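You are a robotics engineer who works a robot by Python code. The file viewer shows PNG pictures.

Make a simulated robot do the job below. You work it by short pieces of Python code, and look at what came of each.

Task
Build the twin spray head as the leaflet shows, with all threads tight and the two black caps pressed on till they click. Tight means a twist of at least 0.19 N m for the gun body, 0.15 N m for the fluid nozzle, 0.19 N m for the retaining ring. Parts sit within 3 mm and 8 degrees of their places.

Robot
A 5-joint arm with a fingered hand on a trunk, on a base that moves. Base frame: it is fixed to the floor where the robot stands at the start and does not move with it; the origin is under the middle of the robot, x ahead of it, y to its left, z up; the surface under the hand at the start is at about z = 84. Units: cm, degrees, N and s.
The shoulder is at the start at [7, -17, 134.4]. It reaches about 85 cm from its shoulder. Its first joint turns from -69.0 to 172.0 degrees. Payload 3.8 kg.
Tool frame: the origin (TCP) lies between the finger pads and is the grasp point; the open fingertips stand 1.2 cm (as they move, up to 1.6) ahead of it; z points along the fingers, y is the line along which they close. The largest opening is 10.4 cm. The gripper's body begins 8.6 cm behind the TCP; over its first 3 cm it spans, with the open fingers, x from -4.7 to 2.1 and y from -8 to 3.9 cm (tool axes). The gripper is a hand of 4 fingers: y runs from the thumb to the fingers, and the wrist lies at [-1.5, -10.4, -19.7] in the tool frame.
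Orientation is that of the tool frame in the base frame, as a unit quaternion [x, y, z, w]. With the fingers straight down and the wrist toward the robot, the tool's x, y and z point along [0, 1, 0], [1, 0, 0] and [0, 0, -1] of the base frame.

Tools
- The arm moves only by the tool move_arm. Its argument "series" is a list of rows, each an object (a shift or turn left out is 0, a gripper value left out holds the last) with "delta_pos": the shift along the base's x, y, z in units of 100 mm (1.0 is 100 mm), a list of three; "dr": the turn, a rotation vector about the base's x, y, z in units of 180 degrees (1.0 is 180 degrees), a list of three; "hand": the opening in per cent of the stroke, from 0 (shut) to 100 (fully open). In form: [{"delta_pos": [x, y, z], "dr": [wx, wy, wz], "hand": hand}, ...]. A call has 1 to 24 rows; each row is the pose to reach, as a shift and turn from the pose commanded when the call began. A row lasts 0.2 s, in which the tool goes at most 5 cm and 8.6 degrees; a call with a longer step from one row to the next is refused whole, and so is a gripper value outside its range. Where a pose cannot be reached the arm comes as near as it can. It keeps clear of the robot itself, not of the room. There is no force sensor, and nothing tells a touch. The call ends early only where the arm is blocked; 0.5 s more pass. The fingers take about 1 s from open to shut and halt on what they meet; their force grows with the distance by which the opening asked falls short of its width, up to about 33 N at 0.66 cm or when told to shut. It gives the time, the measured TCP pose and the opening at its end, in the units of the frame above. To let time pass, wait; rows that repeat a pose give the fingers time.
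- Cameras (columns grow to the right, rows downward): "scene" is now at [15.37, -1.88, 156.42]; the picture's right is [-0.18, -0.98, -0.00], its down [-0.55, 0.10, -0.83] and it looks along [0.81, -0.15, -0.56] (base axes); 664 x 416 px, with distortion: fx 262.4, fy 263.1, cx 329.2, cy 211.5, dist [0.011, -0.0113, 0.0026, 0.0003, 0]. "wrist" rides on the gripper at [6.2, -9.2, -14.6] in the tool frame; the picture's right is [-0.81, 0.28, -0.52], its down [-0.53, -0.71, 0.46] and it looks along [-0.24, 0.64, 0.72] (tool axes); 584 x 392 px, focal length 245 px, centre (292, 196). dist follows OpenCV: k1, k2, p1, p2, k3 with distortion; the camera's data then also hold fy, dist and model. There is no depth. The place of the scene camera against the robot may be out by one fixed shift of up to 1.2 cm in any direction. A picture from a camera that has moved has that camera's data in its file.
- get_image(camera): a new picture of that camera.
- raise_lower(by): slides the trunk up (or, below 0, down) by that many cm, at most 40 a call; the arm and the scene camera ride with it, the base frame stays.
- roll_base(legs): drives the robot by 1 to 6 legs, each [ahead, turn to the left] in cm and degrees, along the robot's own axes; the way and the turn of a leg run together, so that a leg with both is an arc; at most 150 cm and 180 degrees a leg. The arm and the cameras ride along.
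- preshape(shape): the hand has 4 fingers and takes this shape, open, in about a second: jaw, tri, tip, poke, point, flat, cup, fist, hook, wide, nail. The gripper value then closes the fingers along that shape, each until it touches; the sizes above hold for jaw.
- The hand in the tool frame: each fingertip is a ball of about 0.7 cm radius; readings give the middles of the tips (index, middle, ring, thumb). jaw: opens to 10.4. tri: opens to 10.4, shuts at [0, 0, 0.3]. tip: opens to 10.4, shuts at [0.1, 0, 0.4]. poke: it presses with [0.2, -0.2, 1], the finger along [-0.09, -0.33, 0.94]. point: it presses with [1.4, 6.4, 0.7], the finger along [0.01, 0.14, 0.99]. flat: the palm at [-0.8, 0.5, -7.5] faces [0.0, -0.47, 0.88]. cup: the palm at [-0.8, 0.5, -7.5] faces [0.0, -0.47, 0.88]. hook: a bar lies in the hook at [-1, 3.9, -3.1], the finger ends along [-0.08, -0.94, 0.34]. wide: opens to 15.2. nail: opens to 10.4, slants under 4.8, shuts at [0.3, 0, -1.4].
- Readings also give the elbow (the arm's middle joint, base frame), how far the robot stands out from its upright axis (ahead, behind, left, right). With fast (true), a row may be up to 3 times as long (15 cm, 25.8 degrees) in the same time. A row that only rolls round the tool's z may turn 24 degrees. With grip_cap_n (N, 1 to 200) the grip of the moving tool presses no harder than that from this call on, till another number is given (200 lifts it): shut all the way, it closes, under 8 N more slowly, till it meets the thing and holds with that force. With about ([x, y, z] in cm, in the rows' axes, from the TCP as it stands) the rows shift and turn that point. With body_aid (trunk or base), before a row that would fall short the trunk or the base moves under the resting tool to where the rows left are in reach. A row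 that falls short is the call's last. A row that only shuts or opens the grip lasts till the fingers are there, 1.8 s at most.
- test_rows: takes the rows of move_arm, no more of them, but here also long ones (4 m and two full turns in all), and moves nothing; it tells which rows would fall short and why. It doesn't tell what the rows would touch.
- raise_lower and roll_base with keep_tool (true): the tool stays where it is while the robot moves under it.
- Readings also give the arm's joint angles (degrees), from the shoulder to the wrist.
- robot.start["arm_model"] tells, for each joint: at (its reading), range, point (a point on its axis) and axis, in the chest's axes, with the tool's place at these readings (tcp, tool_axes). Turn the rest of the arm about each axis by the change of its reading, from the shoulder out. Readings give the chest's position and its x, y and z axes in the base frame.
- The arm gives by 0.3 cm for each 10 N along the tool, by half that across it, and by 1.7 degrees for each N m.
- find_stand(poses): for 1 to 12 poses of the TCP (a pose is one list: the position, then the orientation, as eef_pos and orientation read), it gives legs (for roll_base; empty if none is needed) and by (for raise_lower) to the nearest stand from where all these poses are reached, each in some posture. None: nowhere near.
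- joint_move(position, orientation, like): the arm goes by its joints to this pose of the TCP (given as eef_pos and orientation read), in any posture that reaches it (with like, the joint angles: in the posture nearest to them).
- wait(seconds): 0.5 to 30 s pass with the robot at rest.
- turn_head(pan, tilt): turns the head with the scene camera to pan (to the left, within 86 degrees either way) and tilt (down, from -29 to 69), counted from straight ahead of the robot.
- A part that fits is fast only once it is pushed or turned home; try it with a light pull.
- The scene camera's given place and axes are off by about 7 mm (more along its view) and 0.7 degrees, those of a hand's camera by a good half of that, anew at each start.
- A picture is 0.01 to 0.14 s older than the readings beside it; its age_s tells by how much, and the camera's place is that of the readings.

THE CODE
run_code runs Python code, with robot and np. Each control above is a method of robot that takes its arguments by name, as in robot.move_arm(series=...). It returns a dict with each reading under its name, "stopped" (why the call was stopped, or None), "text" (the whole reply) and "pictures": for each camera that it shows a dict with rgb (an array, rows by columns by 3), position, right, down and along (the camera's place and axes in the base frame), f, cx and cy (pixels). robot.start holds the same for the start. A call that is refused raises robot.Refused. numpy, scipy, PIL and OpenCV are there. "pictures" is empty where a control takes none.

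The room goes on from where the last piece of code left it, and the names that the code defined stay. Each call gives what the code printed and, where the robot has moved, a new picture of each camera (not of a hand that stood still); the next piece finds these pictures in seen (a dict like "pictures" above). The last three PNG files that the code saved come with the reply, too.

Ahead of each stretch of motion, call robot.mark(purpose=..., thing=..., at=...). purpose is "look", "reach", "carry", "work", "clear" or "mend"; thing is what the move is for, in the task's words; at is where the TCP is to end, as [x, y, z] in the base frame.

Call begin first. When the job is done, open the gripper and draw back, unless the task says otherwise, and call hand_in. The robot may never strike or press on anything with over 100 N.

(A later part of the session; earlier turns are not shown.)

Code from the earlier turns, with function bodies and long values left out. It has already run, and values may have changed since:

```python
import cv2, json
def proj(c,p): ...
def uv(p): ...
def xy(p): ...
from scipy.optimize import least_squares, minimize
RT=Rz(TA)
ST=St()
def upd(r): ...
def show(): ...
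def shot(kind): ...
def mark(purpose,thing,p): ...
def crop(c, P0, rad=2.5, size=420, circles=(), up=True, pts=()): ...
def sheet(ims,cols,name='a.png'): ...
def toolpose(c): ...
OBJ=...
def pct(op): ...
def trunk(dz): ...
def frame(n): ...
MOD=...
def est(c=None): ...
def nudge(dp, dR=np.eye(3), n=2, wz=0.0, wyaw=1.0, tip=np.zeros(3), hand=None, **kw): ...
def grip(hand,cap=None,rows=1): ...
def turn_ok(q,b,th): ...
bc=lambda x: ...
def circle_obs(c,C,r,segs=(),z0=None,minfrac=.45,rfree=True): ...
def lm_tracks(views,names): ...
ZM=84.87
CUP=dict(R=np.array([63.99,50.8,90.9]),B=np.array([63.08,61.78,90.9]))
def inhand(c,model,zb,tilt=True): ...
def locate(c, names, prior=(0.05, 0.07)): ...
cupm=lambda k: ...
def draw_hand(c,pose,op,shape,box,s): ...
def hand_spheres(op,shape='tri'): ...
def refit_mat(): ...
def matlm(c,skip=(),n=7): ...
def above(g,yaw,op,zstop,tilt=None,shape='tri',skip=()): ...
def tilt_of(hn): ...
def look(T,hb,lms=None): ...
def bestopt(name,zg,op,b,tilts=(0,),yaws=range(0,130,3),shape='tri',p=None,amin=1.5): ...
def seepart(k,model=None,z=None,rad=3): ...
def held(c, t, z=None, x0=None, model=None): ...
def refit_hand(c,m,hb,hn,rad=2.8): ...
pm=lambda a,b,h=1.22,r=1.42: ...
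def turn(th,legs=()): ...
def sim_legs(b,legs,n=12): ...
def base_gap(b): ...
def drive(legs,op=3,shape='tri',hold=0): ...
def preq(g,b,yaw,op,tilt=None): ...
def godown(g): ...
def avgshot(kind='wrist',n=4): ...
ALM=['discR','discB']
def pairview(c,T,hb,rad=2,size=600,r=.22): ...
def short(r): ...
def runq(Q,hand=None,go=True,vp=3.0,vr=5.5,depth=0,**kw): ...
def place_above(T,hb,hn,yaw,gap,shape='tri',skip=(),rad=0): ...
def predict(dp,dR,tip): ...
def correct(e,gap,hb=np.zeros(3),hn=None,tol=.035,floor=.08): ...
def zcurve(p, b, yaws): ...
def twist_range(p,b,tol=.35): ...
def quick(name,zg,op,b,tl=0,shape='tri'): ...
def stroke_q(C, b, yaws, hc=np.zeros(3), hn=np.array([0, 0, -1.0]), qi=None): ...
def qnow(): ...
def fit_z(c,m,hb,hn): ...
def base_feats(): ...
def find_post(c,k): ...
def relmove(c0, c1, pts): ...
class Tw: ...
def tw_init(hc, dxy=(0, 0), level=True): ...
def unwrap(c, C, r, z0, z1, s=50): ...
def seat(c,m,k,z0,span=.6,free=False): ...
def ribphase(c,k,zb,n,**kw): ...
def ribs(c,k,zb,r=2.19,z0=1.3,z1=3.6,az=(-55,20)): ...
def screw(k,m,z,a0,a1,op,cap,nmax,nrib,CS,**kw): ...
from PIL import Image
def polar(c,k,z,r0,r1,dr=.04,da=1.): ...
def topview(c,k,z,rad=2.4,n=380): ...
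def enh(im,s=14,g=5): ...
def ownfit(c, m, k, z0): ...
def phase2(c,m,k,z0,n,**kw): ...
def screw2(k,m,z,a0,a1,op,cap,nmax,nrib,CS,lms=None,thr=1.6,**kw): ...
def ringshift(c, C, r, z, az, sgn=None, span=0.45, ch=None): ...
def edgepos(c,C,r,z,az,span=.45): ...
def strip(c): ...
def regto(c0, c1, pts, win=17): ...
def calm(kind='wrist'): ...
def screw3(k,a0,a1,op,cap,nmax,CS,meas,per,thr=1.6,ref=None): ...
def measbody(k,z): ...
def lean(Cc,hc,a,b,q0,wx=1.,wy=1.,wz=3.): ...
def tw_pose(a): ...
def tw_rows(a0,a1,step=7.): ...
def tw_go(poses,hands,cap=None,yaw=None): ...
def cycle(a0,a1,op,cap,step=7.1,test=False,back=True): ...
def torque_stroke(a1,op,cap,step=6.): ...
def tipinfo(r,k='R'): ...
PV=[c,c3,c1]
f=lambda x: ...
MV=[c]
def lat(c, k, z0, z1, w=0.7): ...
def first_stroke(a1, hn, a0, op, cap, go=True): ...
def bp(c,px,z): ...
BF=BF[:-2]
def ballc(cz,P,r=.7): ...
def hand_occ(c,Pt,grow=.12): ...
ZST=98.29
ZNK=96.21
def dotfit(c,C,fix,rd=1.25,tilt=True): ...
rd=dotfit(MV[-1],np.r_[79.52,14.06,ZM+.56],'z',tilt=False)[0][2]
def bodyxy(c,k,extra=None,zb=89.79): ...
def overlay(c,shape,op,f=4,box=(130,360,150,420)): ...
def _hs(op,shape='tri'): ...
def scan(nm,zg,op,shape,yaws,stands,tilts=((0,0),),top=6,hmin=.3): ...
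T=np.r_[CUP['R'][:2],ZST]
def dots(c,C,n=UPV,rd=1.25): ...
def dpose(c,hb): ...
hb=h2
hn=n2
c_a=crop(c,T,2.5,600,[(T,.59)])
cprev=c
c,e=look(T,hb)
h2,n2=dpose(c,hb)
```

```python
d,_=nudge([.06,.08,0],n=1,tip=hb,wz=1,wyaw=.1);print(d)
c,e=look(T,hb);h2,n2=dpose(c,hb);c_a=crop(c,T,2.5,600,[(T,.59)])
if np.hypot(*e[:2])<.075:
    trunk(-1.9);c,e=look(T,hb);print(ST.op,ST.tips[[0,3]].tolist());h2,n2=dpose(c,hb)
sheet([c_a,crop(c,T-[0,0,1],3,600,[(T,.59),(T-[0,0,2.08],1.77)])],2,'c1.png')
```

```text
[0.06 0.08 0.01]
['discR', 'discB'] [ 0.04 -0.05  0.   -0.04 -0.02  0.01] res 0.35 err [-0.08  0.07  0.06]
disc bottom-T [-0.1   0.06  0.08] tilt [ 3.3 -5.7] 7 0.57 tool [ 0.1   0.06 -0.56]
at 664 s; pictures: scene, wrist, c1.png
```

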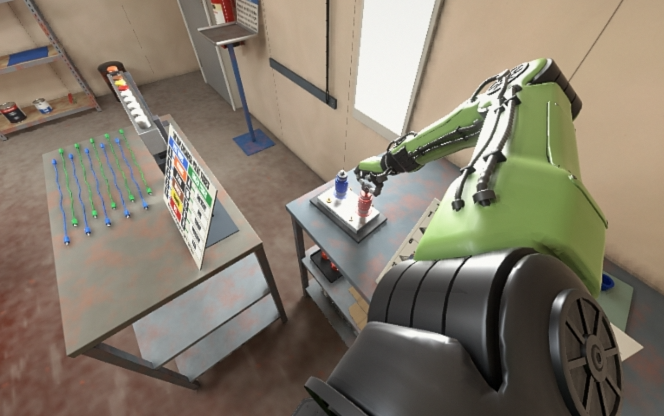

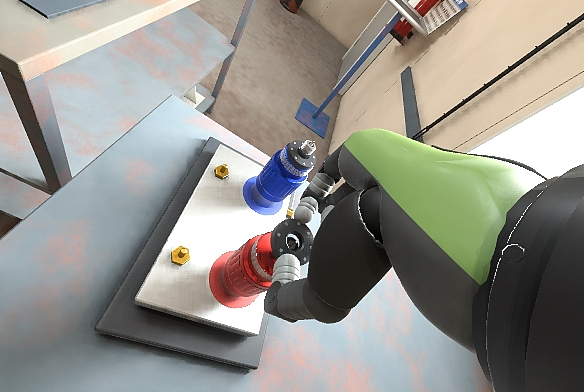

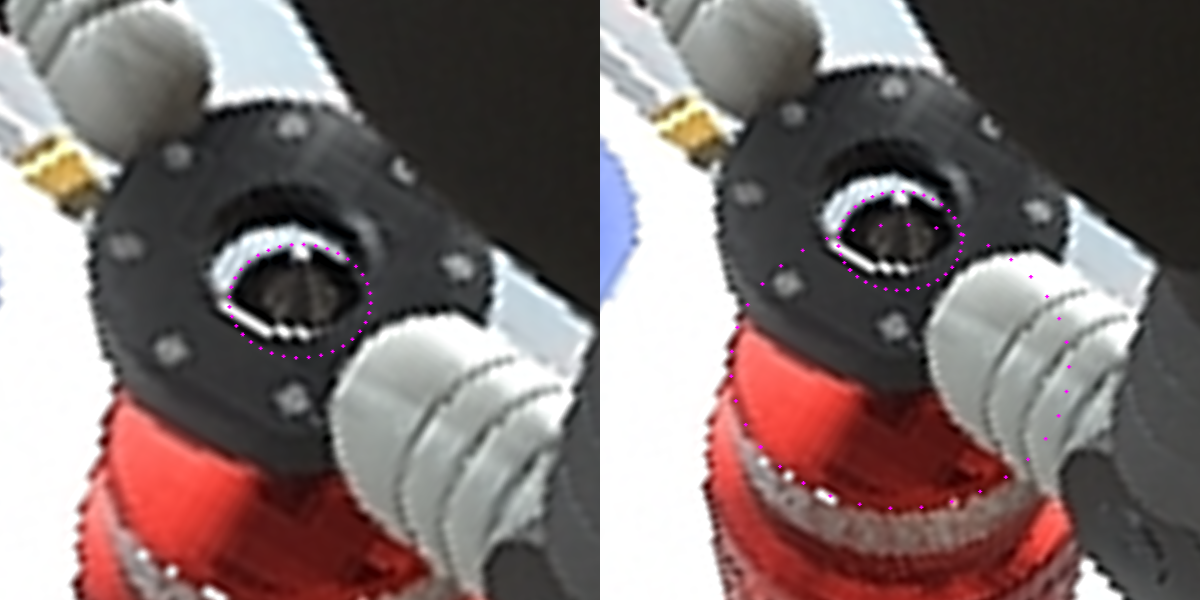

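```python
d,_=nudge([.08,-.05,0],n=1,tip=hb,wz=1,wyaw=.1);print(d)
c,e=look(T,hb);h2,n2=dpose(c,hb);c_a=crop(c,T,2.5,600,[(T,.59)])
if np.hypot(*(e[:2]-[.03,-.02]))<.09:
    trunk(-1.9);c,e=look(T,hb);print(ST.op,ST.tips[[0,3]].tolist());h2,n2=dpose(c,hb)
sheet([c_a,crop(c,T-[0,0,1],3,600,[(T,.59),(T-[0,0,2.08],1.77)])],2,'c1.png')
```

```text
[ 0.08 -0.05 -0.  ]
['discR', 'discB'] [-0.01  0.15  0.03  0.07 -0.    0.04] res 0.17 err [-0.02  0.04 -0.07]
disc bottom-T [-0.03  0.03 -0.05] tilt [ 3.3 -5.8] 7 0.6 tool [ 0.1   0.06 -0.56]
['discR', 'discB'] [ 0.02  0.   -0.01 -0.01 -0.01 -0.01] res 0.13 err [-0.01  0.   -1.78]
2.66 [[0.4, 2.02, -1.47], [0.29, -2.35, -1.35]]
disc bottom-T [-0.03 -0.   -1.72] tilt [ 1.6 -5.1] 7 0.65 tool [ 0.12  0.06 -0.61]
at 665 s; pictures: scene, wrist, c1.png
```

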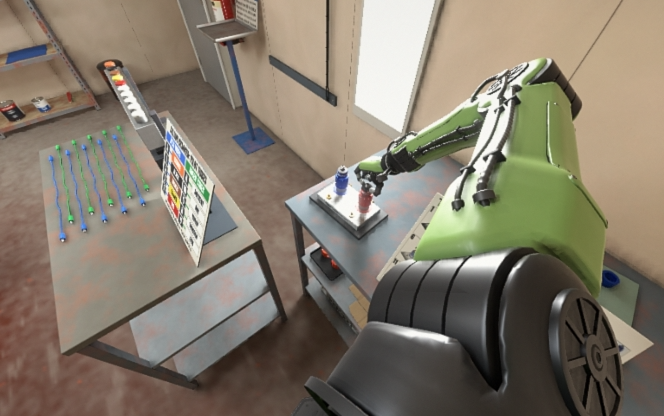

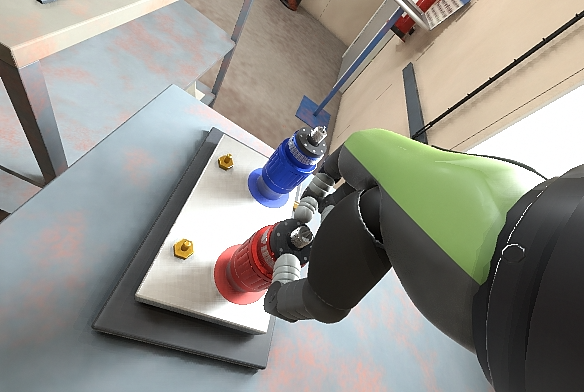

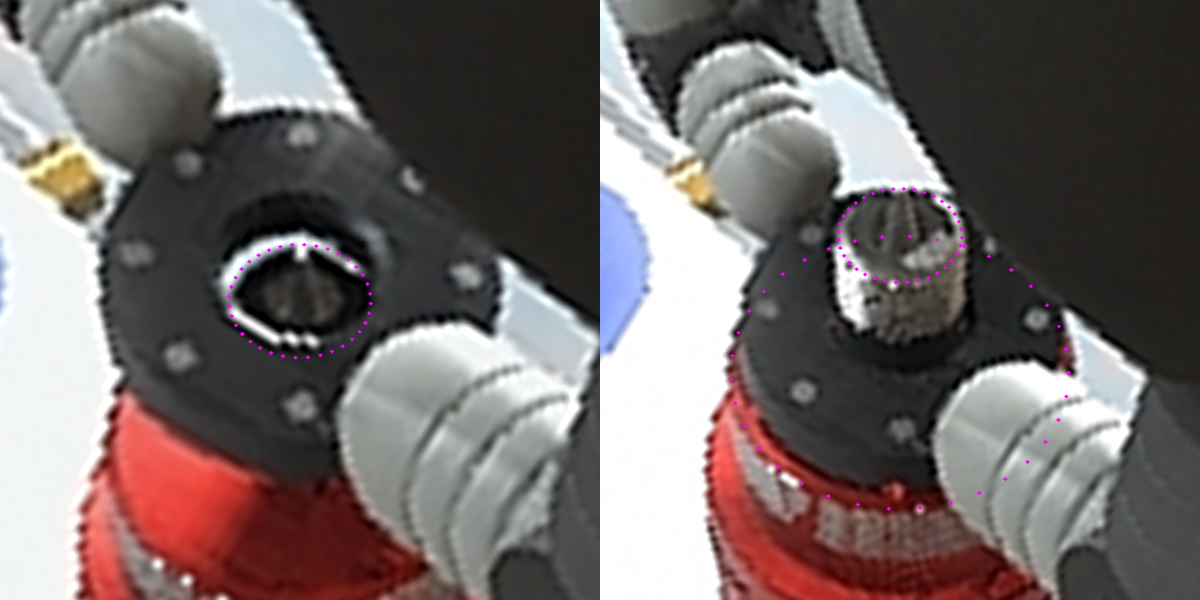

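```python
mark('clear','black disc',ST.p+[0,0,148.3-ST.b[3]])
grip(pct(4.0));trunk(148.3-ST.b[3]);show();OBJ['cupR']=('cupDia',*OBJ['cupR'][1:])
c=avgshot('wrist');print(locate(c,ALM));PV.append(c)
print(dotfit(c,np.r_[CUP['R'][:2],ZNK+.56],'r',rd),seat(c,MOD['dia'],'R',ZNK))
sheet([crop(c,T-[0,0,1.5],3,600,[(T,.59),(T-[0,0,2.08],1.77),(T-[0,0,2.08-.56],1.65)])],1,'c1.png')
o=scan('washA',84.15,3.2,'nail',(54,58,62),[(*ST.b[:2],h) for h in (48,52,56,60)],top=8)
```

```text
t 668.1 p [ 64.01  50.52 105.88] yaw 87.4 z-axis [0. 0.] q [-54.9  94.8  77.2   3.1 107.9] b [ 13.06  -0.24 103.55 148.28] op 4.05 stop None
(['discR', 'discB'], array([ 0.03, -0.07,  0.  , -0.05, -0.03, -0.02]), array([ 0.04,  0.13,  0.01, -0.04]))
(array([63.98, 50.79, 96.98,  0.13,  0.  ,  0.01]), 6, np.float64(0.2011436292816029)) (np.float64(96.354), np.float64(1.35))
washA (3.1, 1.0, 58, (0, 0), (np.float64(13.060185694290295), np.float64(-0.23905988926448896), 48), np.float64(121.7), [-52, 104, 81, 16, 96])
washA (3.1, 1.0, 58, (0, 0), (np.float64(13.060185694290295), np.float64(-0.23905988926448896), 52), np.float64(124.5), [-53, 97, 78, 16, 93])
washA (2.9, 1.0, 58, (0, 0), (np.float64(13.060185694290295), np.float64(-0.23905988926448896), 56), np.float64(127.0), [-53, 91, 74, 17, 89])
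washA (2.5, 1.0, 58, (0, 0), (np.float64(13.060185694290295), np.float64(-0.23905988926448896), 60), np.float64(129.3), [-53, 85, 71, 18, 86])
washA (2.7, 0.8, 54, (0, 0), (np.float64(13.060185694290295), np.float64(-0.23905988926448896), 48), np.float64(122.2), [-52, 104, 82, 12, 99])
washA (2.7, 0.8, 54, (0, 0), (np.float64(13.060185694290295), np.float64(-0.23905988926448896), 52), np.float64(124.9), [-53, 97, 79, 12, 95])
washA (2.5, 0.8, 54, (0, 0), (np.float64(13.060185694290295), np.float64(-0.23905988926448896), 56), np.float64(127.4), [-53, 91, 76, 13, 92])
washA (3.3, 0.8, 62, (0, 0), (np.float64(13.060185694290295), np.float64(-0.23905988926448896), 48), np.float64(121.2), [-52, 104, 79, 20, 93])
at 668 s; pictures: scene, wrist, c1.png
```

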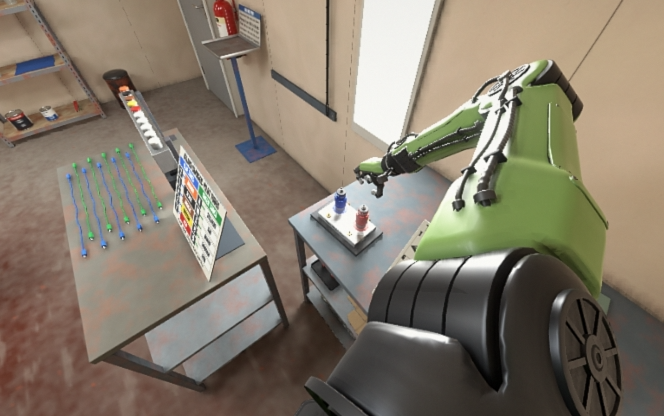

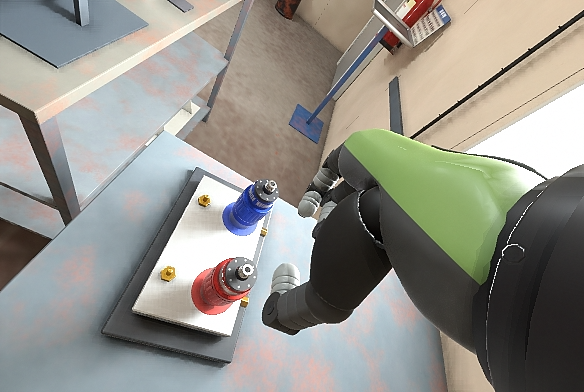

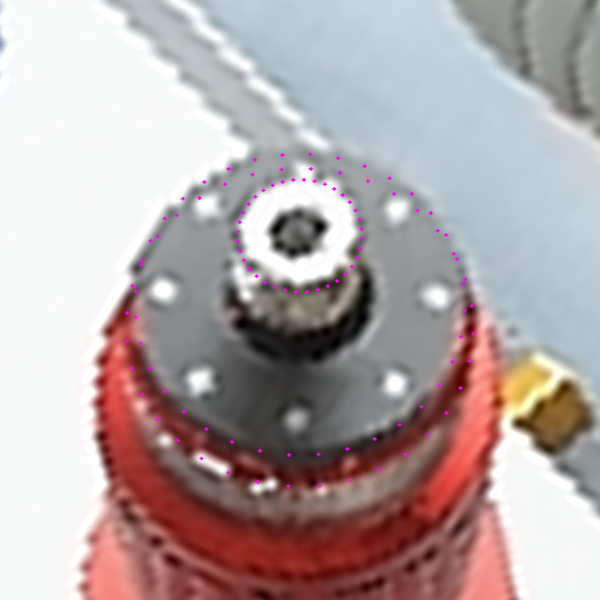

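```python
g=np.array([*OBJ['washA'][1:3],84.15]);mark('reach','yellow washer',g)
drive([[0,55-ST.b[2]]],op=4.0,shape='nail')
above(g,58,3.2,89.0,shape='nail',skip=['washA']);print(ST.tips[[0,3]].tolist())
c,x=seepart('washA',rad=3);MV.append(c)
```

```text
drive: arm 6.0 base 1.0 hand 8.6 [ 13.06  -0.24  55.   148.28]
   landed [ 13.02  -0.25  54.99 148.28] None
trunk 126.3 [-52.96  92.61  75.31  16.52  90.2 ] arm clear 2.9 hand (np.float64(0.9775105572004337), 'acA')
t 674.7 p [82.58 -3.83 89.08] yaw 58.2 z-axis [-0.45  0.15] q [-52.9  92.7  75.1  17.   90.4] b [ 13.17  -0.31  55.   131.01] op 3.35 stop None
[[0.22, 2.29, -1.41], [0.09, -2.55, -1.51]]
3 [-0.05 -0.12  0.09  0.01 -0.04 -0.04] tcp [82.44 -3.95 89.15] washA [82.36 -3.92] map [82.35 -3.9 ] score 1.71
at 675 s; pictures: scene, wrist, c1.png
```

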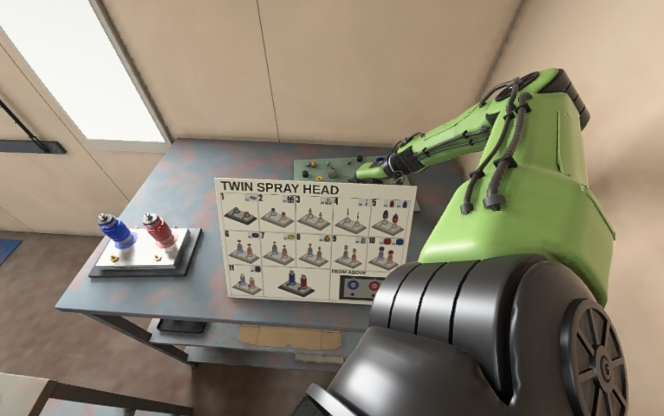

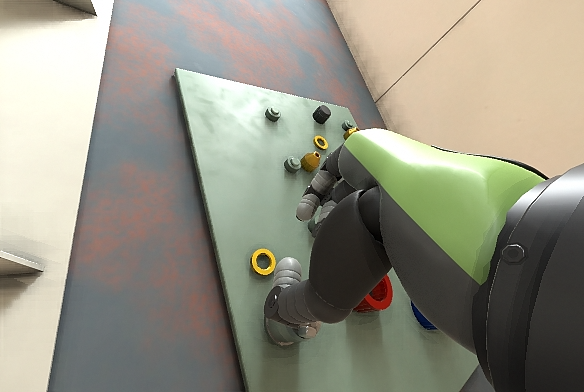

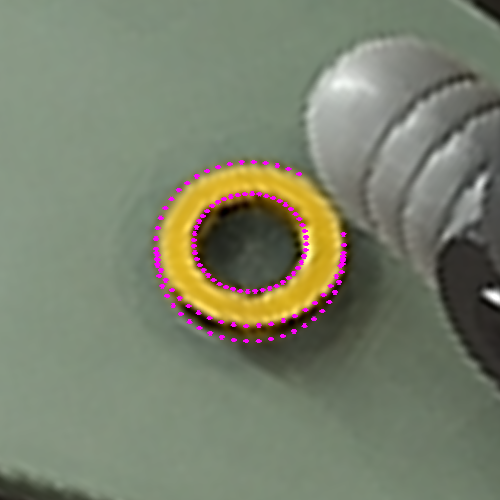

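```python
g=np.r_[x,ZM-.82]-ST.Re@np.array([.2,-.08,0]);godown(g)
c=shot('wrist');r=locate(c,matlm(c,['washA']));est(c);print(r[0],r[1],ST.pe,g,ST.tips[[0,3]].tolist())
hb,hn,xx,s=held(c,'wash',x0=x);print(hb,xx,s)
Image.fromarray(c['rgb'][160:390,150:420]).resize((1080,920),Image.BICUBIC).save('c2.png')
```

```text
t 676.4 p [82.57 -3.75 84.1 ] yaw 58.1 z-axis [-0.21  0.25] q [-52.9  92.9  74.9  17.2  90.6] b [ 13.06  -0.27  55.   125.94] op 3.34 stop None
['nozA', 'washB', 'capA', 'nozB'] [-0.02 -0.05 -0.01  0.   -0.01 -0.05] [82.56 -3.88 84.05] [82.57 -3.95 84.05] [[0.22, 2.31, -1.53], [0.09, -2.55, -1.51]]
[ 0.15 -0.17 -0.82] [82.35 -3.94] 1.5599209006958288
at 676 s; pictures: scene, wrist, c2.png
```

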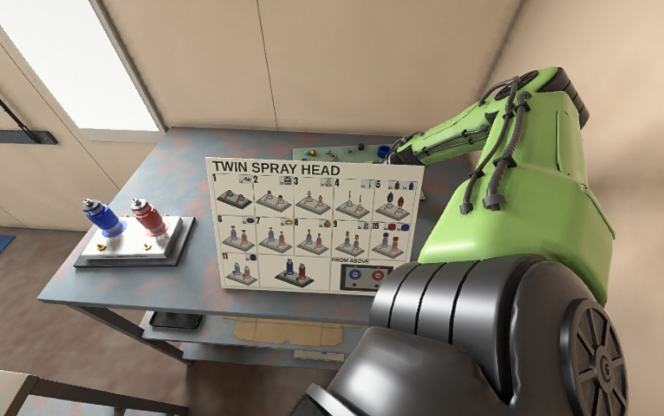

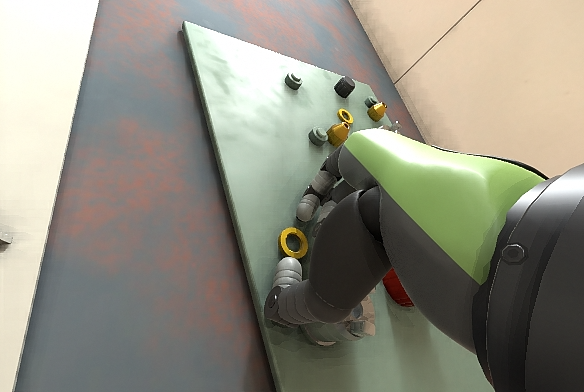

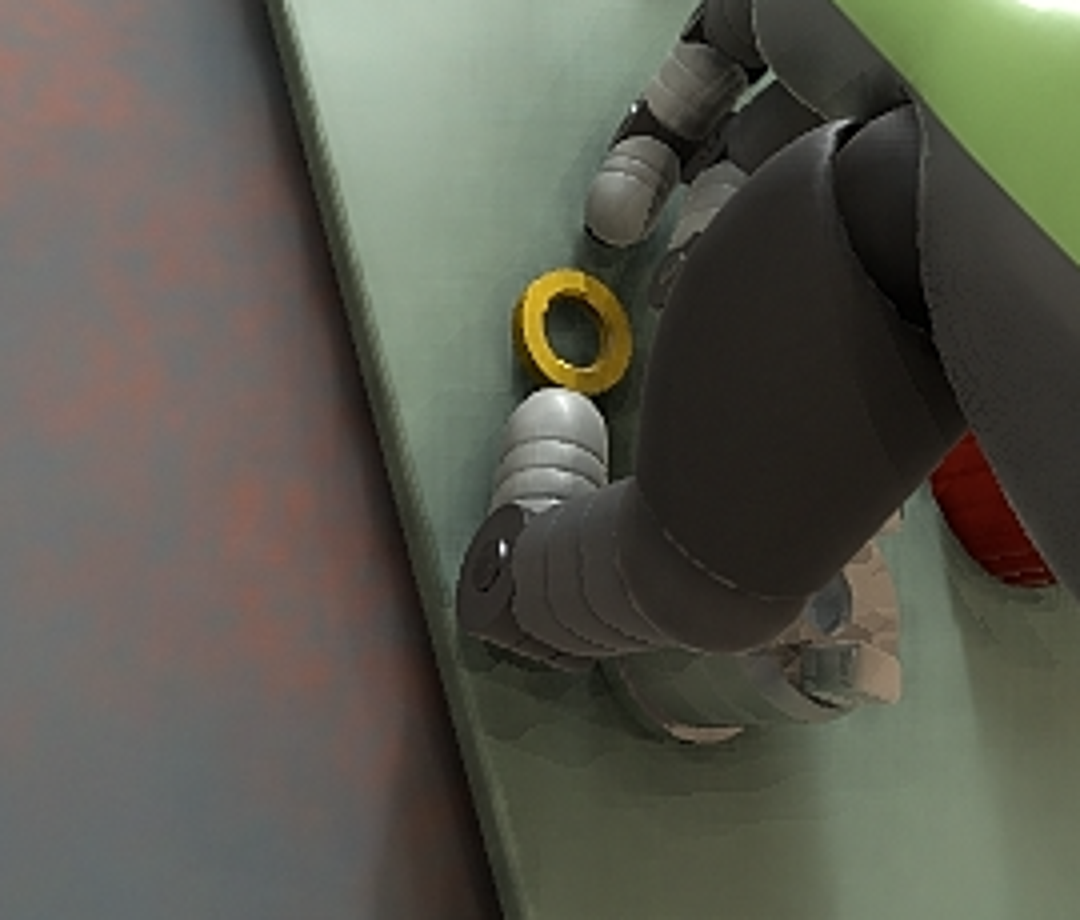

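```python
grip(0,5);print(ST.tips[[0,3]].tolist(),ST.op);mark('carry','yellow washer',np.r_[CUP['R'][:2],96.3])
c0=shot('wrist');print(held(c0,'wash',x0=xx))
trunk(4.5);c=shot('wrist');est(c);print(ST.pe,ST.tips[[0,3]].tolist(),ST.op)
hb=np.array([.2,-.05,-.7])
x,ims=refit_hand(c,MOD['wash'],hb,np.array([0,0,-1.]),2.2);sheet(ims,2,'c1.png')
```

```text
[[0.35, 1.59, -1.38], [0.24, -1.88, -1.48]] 2.22
(array([ 0.13, -0.11, -0.8 ]), array([ 0.01,  0.  , -1.  ]), array([82.43, -3.95]), np.float64(1.3880351820793435))
[82.47 -3.97 88.36] [[0.4, 0.72, -1.36], [0.25, -1.07, -1.46]] 0.42
in hand: was [ 0.2  -0.05  0.    0.  ] free [-0.48  0.79  0.24  0.5 ] 1.38 no tilt [-0.4  0.9] 0.97
at 678 s; pictures: scene, wrist, c1.png
```

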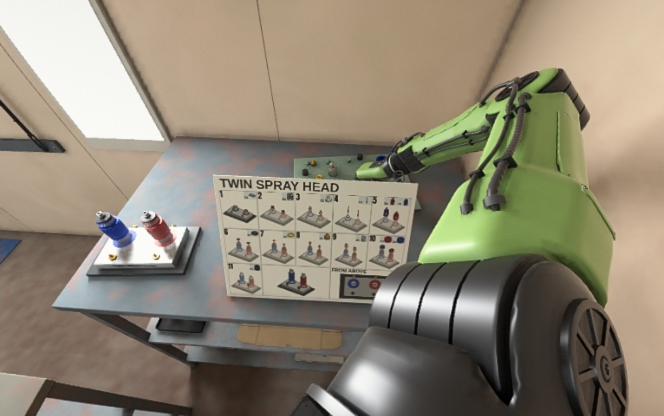

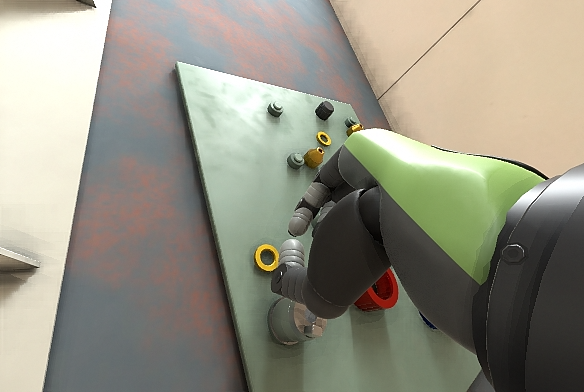

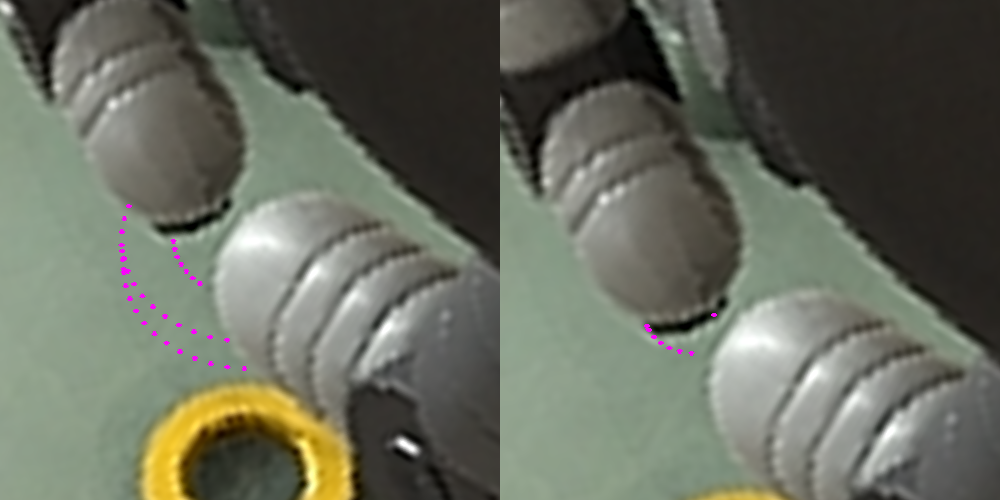

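```python
c,x=seepart('washA',rad=3);OBJ['washA']=('wash',*x)
g=np.r_[x,ZM-.84]-ST.Re@np.array([.24,-.1,0]);mark('mend','yellow washer',g)
d,_=nudge([g[0]-ST.pe[0],g[1]-ST.pe[1],0],n=2,hand=pct(3.1));trunk(g[2]-ST.pe[2]-d[2]);show()
c=shot('wrist');r=locate(c,matlm(c,['washA']));est(c);print(r[0],r[1],ST.pe,g,ST.tips[[0,3]].tolist())
hb,hn,xx,s=held(c,'wash',x0=x);print(hb,xx,s)
Image.fromarray(c['rgb'][160:390,150:420]).resize((1080,920),Image.BICUBIC).save('c2.png')
```

```text
5 [ 0.11 -0.03  0.    0.01 -0.07 -0.1 ] tcp [82.51 -3.91 88.38] washA [82.44 -3.75] map [82.35 -3.9 ] score 1.70
t 680.2 p [82.95 -3.75 84.18] yaw 58.1 z-axis [-0.21  0.25] q [-52.8  93.2  74.6  17.5  90.9] b [ 13.17  -0.22  55.   125.77] op 3.25 stop None
['nozA', 'washB', 'capA', 'nozB'] [-0.03 -0.05 -0.04  0.    0.02 -0.04] [82.82 -3.77 84.16] [82.69 -3.8  84.03] [[0.23, 2.33, -1.37], [0.12, -2.42, -1.55]]
[ 0.31 -0.25 -0.7 ] [82.43 -3.82] 1.4903142885678093
at 680 s; pictures: scene, wrist, c1.png, c2.png
```

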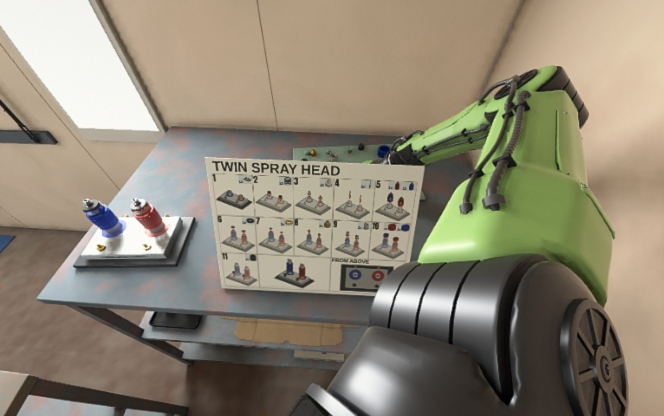

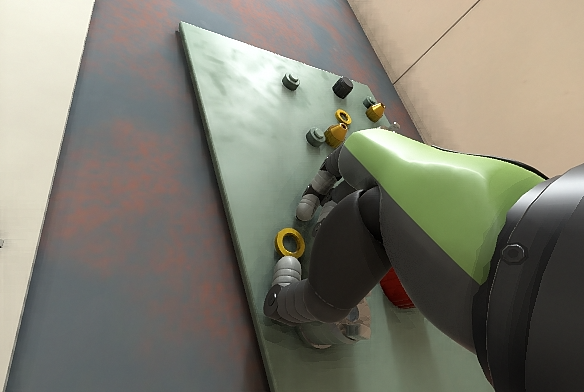

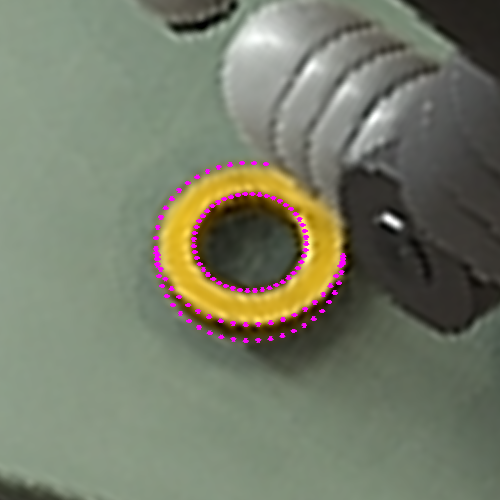

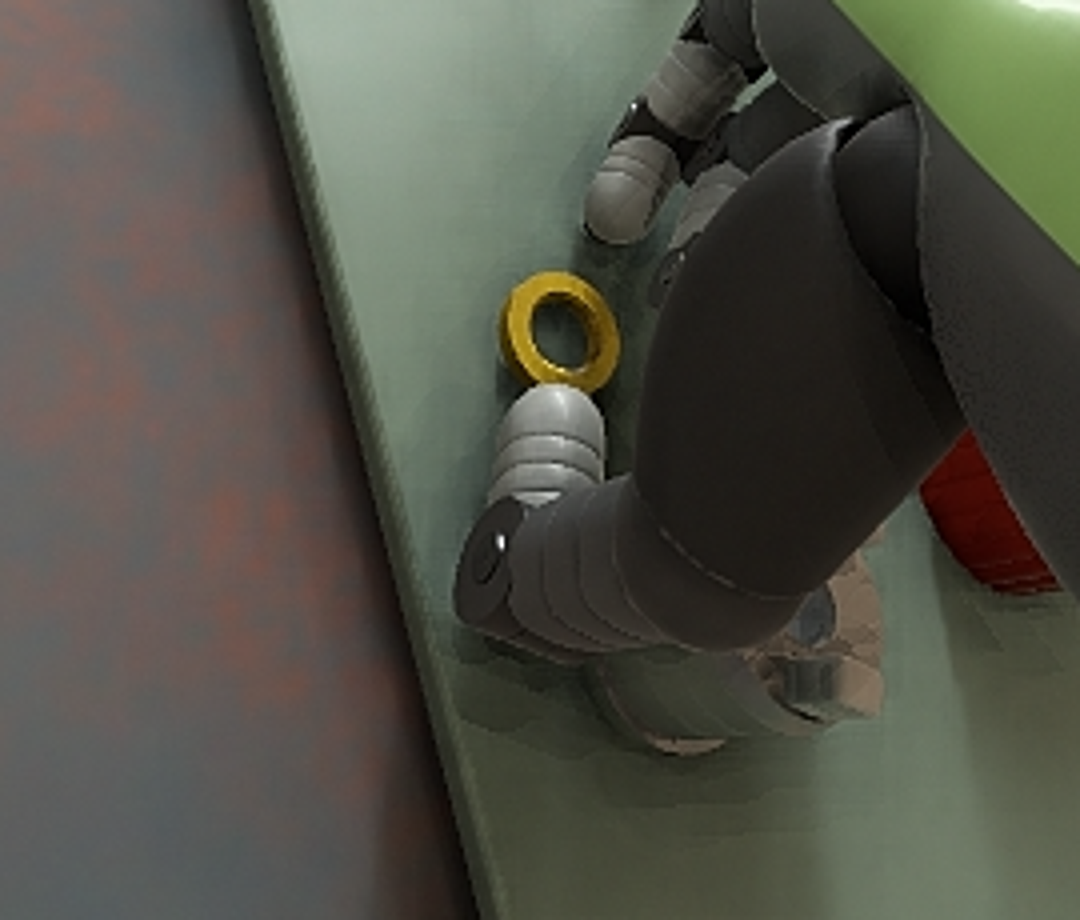

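```python
grip(0,5,rows=4);print(ST.r['time_s'],ST.p,ST.tips[[0,3]].tolist(),ST.op)
c0=shot('wrist');locate(c0,matlm(c0,['washA']));print(held(c0,'wash',x0=xx))
Image.fromarray(c0['rgb'][190:305,220:355]).resize((1080,920),Image.BICUBIC).save('c2.png')
```

```text
682.0 [82.8  -3.66 84.27] [[0.29, 1.47, -1.3], [0.23, -1.72, -1.45]] 1.44
(array([ 0.31, -0.05, -0.62]), array([ 0.01,  0.  , -1.  ]), array([82.48, -3.68]), np.float64(1.3417773717196693))
at 682 s; pictures: scene, wrist, c2.png
```

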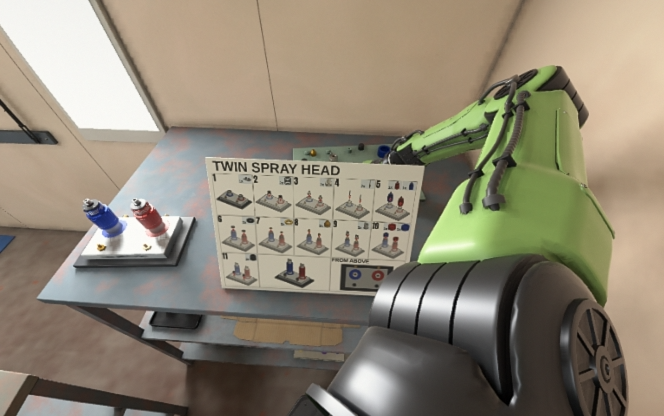

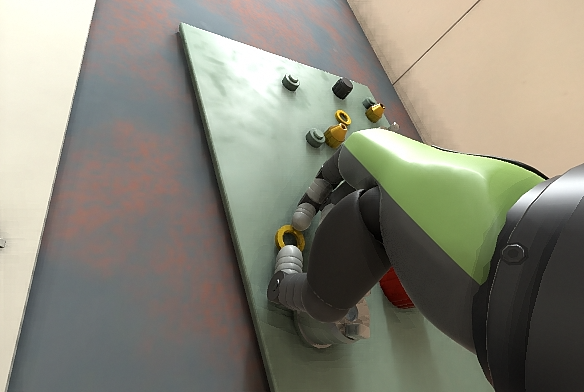

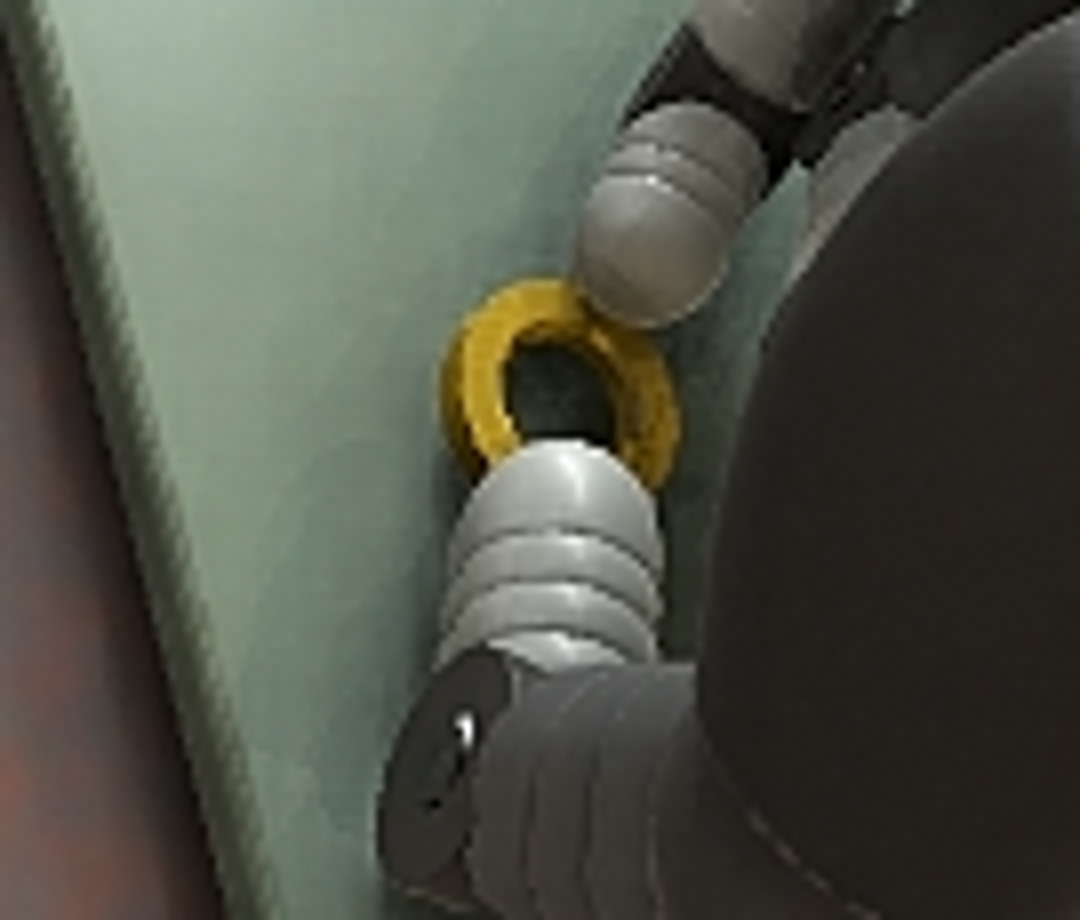

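```python
mark('carry','yellow washer',np.r_[CUP['R'][:2],96.3])
trunk(1.2);c=shot('wrist');est(c);print(ST.pe,ST.tips[[0,3]].tolist(),ST.op)
hb=np.array([.3,-.05,-.6])
x,ims=refit_hand(c,MOD['wash'],hb,np.array([0,0,-1.]),2.2);sheet(ims,2,'c1.png')
```

```text
[82.73 -3.79 85.33] [[0.29, 1.47, -1.3], [0.23, -1.72, -1.45]] 1.37
in hand: was [ 0.3  -0.05  0.    0.  ] free [0.29 0.06 0.29 0.07] 1.24 no tilt [0.37 0.01] 1.22
at 683 s; pictures: scene, wrist, c1.png
```

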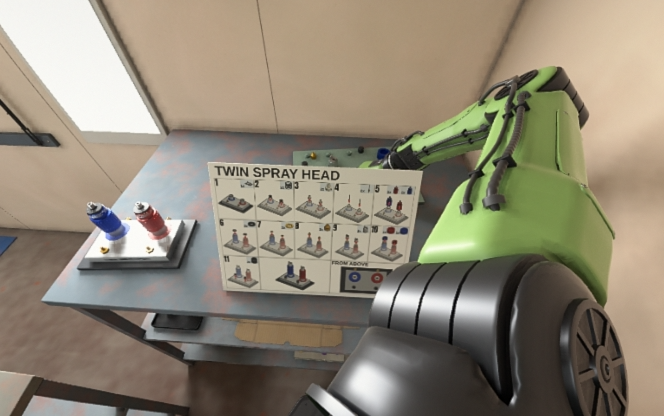

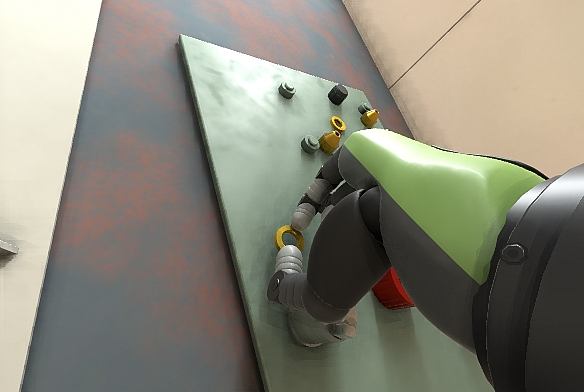

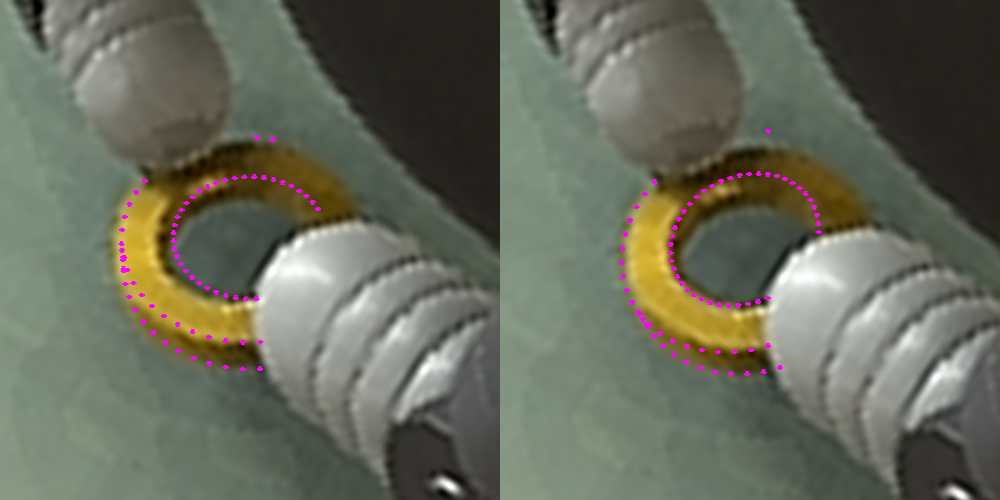

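```python
OBJ.pop('washA');hb=np.array([.36,0,-.6]);hn=np.array([0,0,-1.])
trunk(148.3-ST.b[3]);print(ST.op);assert ST.op>1.1
drive([[0,104-ST.b[2]]],op=1.6,shape='nail')
T=np.r_[CUP['R'][:2],ZST]
place_above(T,hb,hn,88,.7,shape='nail',rad=1.2)
c,e=look(T,hb);print(ST.tips[[0,3]].tolist(),ST.op,bodyxy(c,'R'))
x,ims=refit_hand(c,MOD['wash'],hb,np.array([0,0,-1.]),2.2);sheet(ims+[crop(c,T,2.2,500,[(T,.59)])],3,'c1.png')
```

```text
1.38
drive: arm 4.7 base 1.0 hand 8.6 [ 13.06  -0.36 104.   148.31]
   landed [ 13.22  -0.23 103.38 148.46] None
trunk 139.6 [-54.82  95.1   76.51   4.29 107.55] arm clear 5.4
t 691.5 p [64.44 50.62 98.31] yaw 88.0 z-axis [ 0.02 -0.11] q [-54.9  95.2  76.4   4.3 107.6] b [ 13.19  -0.26 103.35 140.07] op 1.37 stop None
['discR', 'discB'] [ 0.07 -0.04 -0.04 -0.12 -0.02 -0.01] res 0.56 err [ 0.1  -0.05  0.72]
[[0.29, 1.47, -1.3], [0.19, -1.74, -1.35]] 1.37 (array([-0.01,  0.01]), np.float64(1.23))
in hand: was [0.36 0.   0.   0.  ] free [ 0.45 -0.26 -0.18  0.1 ] 1.47 no tilt [ 0.31 -0.12] 1.52
at 692 s; pictures: scene, wrist, c1.png
```

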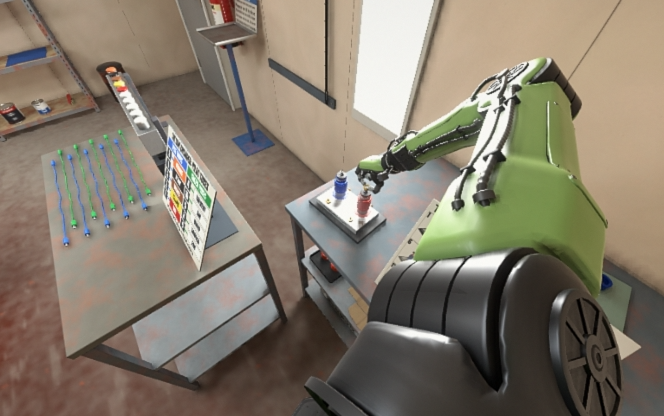

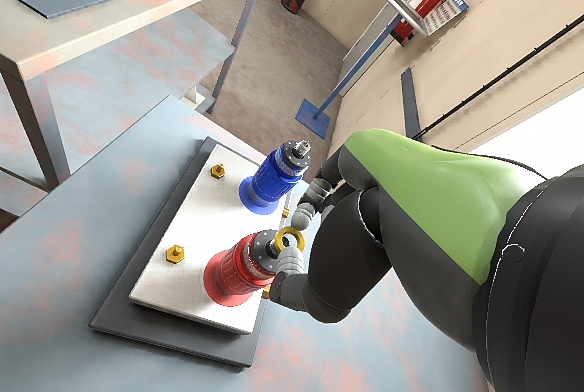

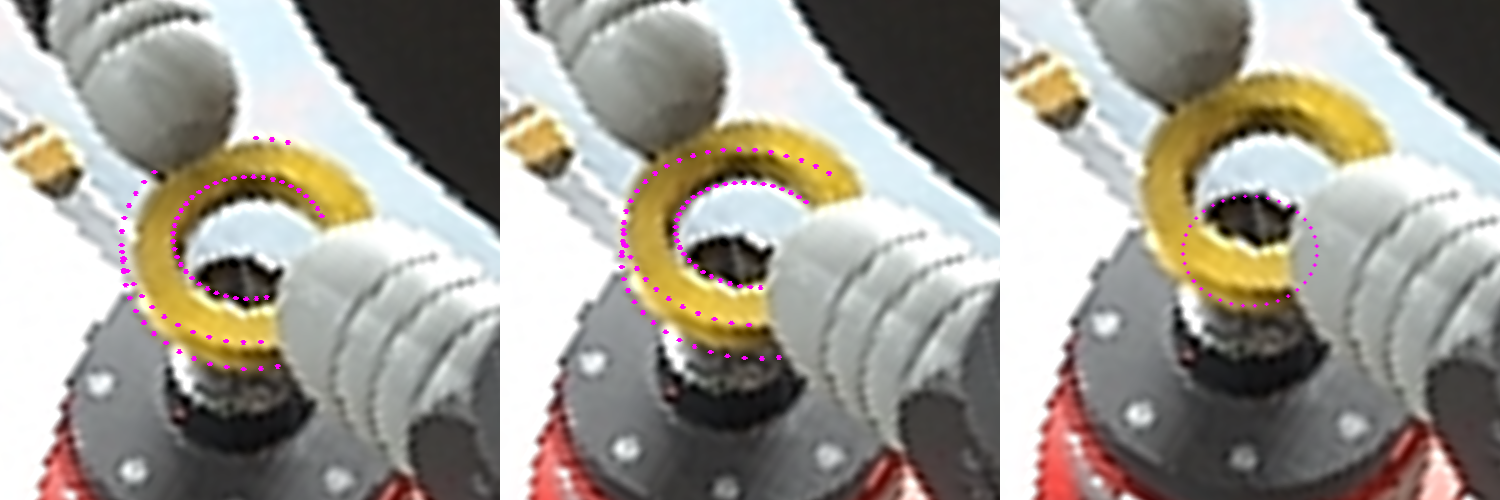

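```python
def yellow(c):
    a=c['rgb'].astype(float);return (a[...,0]+a[...,1])/2-a[...,2]
def ringcov(o,D,C,n,Ro,Ri,h):
    # signed closeness of rays to the ring's silhouette (cm, >0 inside)
    Rm=frame(n/np.linalg.norm(n));ol=Rm.T@(o-C);d=D@Rm;zs=np.linspace(0,h,9);t=(zs[None]-ol[2])/d[:,2:];r=np.hypot(ol[0]+t*d[:,:1],ol[1]+t*d[:,1:2])
    return np.minimum(Ro-r,r-Ri).max(1)
def washfit(c,C,dims,free=(0,1,3,4),show=False,n0=(0,0)):
    u=np.ravel(proj(c,xy(C+[0,0,.2])));D0=np.linalg.norm(uv(c['position'])-C);w=int(1.5/D0*245)+2
    Y,X=np.mgrid[int(u[1])-w:int(u[1])+w+1,int(u[0])-w:int(u[0])+w+1];o=uv(c['position'])
    D=((X.ravel()[:,None]-c['cx'])/c['f']*c['right']+(Y.ravel()[:,None]-c['cy'])/c['f']*c['down']+c['along'])@RT
    a=c['rgb'].astype(float)[Y,X].reshape(-1,3);ye=((a[:,0]+a[:,1])/2-a[:,2]);Pt=o+D*((C[2]+.4-o[2])/D[:,2])[:,None];m=~hand_occ(c,Pt,.1)
    from scipy.ndimage import maximum_filter
    mx=maximum_filter(ye.reshape(X.shape),3).ravel();obs=np.clip(ye/np.maximum(mx*.9,35),0,1);px=D0/245
    x0=np.r_[C,n0,dims];free=list(free)
    def mod(y):
        x=x0.copy();x[free]=y;return x,1/(1+np.exp(-ringcov(o,D,x[:3],np.r_[x[3:5],1.],*x[5:])/(px*.45)))
    s=least_squares(lambda y:(mod(y)[1]-obs)[m],x0[free],loss='soft_l1',f_scale=.3,diff_step=None,x_scale=.05);x,mm=mod(s.x)
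    im=np.stack([obs*m,mm*m,m*.3],-1).reshape(*X.shape,3)
    return x,round(s.cost,2),cv2.resize((im*255).astype(np.uint8),(400,400),interpolation=cv2.INTER_NEAREST)
x,cst,im0=washfit(MV[-1],np.r_[82.36,-3.92,ZM],(1.12,.67,.4),(0,1,5,6,7));print(x.round(3),cst);WD=x[5:]
x1,cst,im1=washfit(MV[-1],np.r_[82.36,-3.92,ZM],WD,(0,1,2,3,4));print(x1.round(3),cst)
cc=avgshot('wrist',3);locate(cc,ALM);p,R=toolpose(cc);ims=[im0]
for fr in ((0,1),(0,1,3,4),(0,1,2,3,4)):
    x,cst,im=washfit(cc,p+R@np.array([.31,-.12,-.6]),WD,fr);ims.append(im);print((x[:3]-T).round(3),np.degrees(x[3:5]).round(1),cst,'tool',(R.T@(x[:3]-p)).round(3))
sheet(ims,4,'a.png')
```

```text
[82.34 -3.93 84.87  0.    0.    1.13  0.65  0.43] 33.68
[82.36 -3.93 84.86 -0.03 -0.01  1.13  0.65  0.43] 33.62
[ 0.15 -0.12  0.72] [0. 0.] 10.62 tool [ 0.3  -0.07 -0.6 ]
[ 0.18 -0.07  0.72] [ -2.5 -11.7] 7.59 tool [ 0.28 -0.02 -0.6 ]
[ 0.63  0.69 -0.45] [-10.8 -17.4] 5.59 tool [-0.15  0.76  0.57]
at 692 s; pictures: a.png
```

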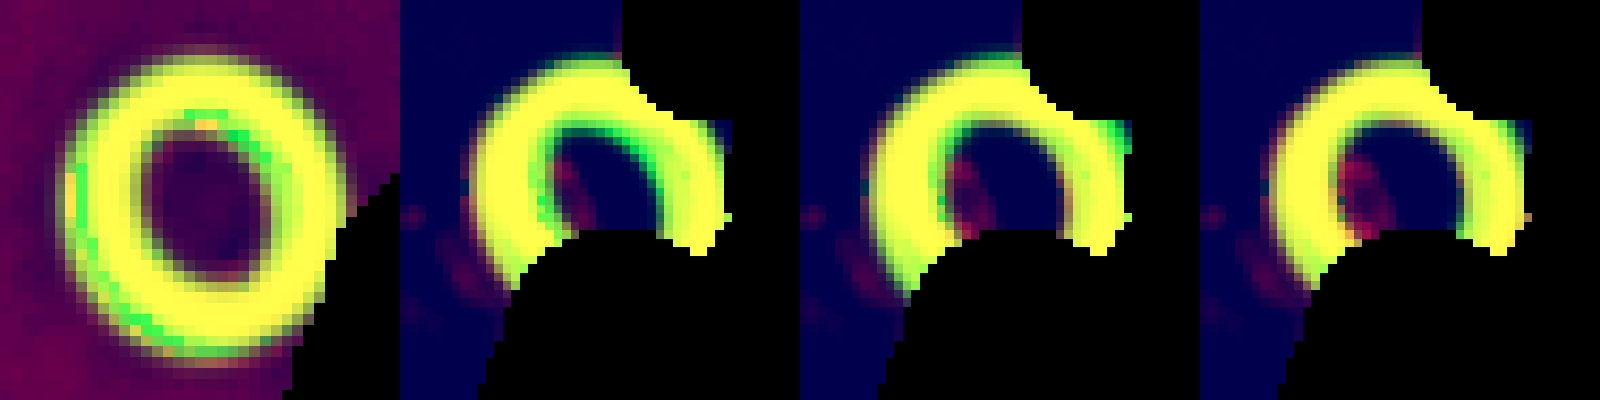

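```python
hb=np.array([.28,-.05,-.56]);e=p+R@hb-T;print(e)
correct(e,.22,hb)
def wlook(k):
    c,e=look(T,hb);b=bodyxy(c,k);p,R=toolpose(c);x,cst,im=washfit(c,p+R@hb,(1.12,.68,.4),(0,1));print(b,'washer-T',(x[:3]-T).round(3),cst,'tool',(R.T@(x[:3]-p)).round(3),ST.op,ST.tips[[0,3]].tolist())
    B=p+R@hb;return c,e,crop(c,T,1.9,600,[(T,.59),(B+[0,0,.4],.67),(B,.67)])
c,e,im=wlook('R');sheet([im,crop(c,T,1.9,600)],2,'c1.png')
```

```text
[ 0.18 -0.1   0.68]
['discR', 'discB'] [ 0.03  0.03 -0.    0.01 -0.02  0.  ] res 0.1 err [-0.03 -0.11  0.23]
(array([ 0., -0.]), np.float64(1.28)) washer-T [-0.1  -0.09  0.23] 9.62 tool [ 0.35 -0.03 -0.56] 1.36 [[0.29, 1.47, -1.3], [0.37, -1.71, -1.46]]
at 693 s; pictures: scene, wrist, c1.png
```

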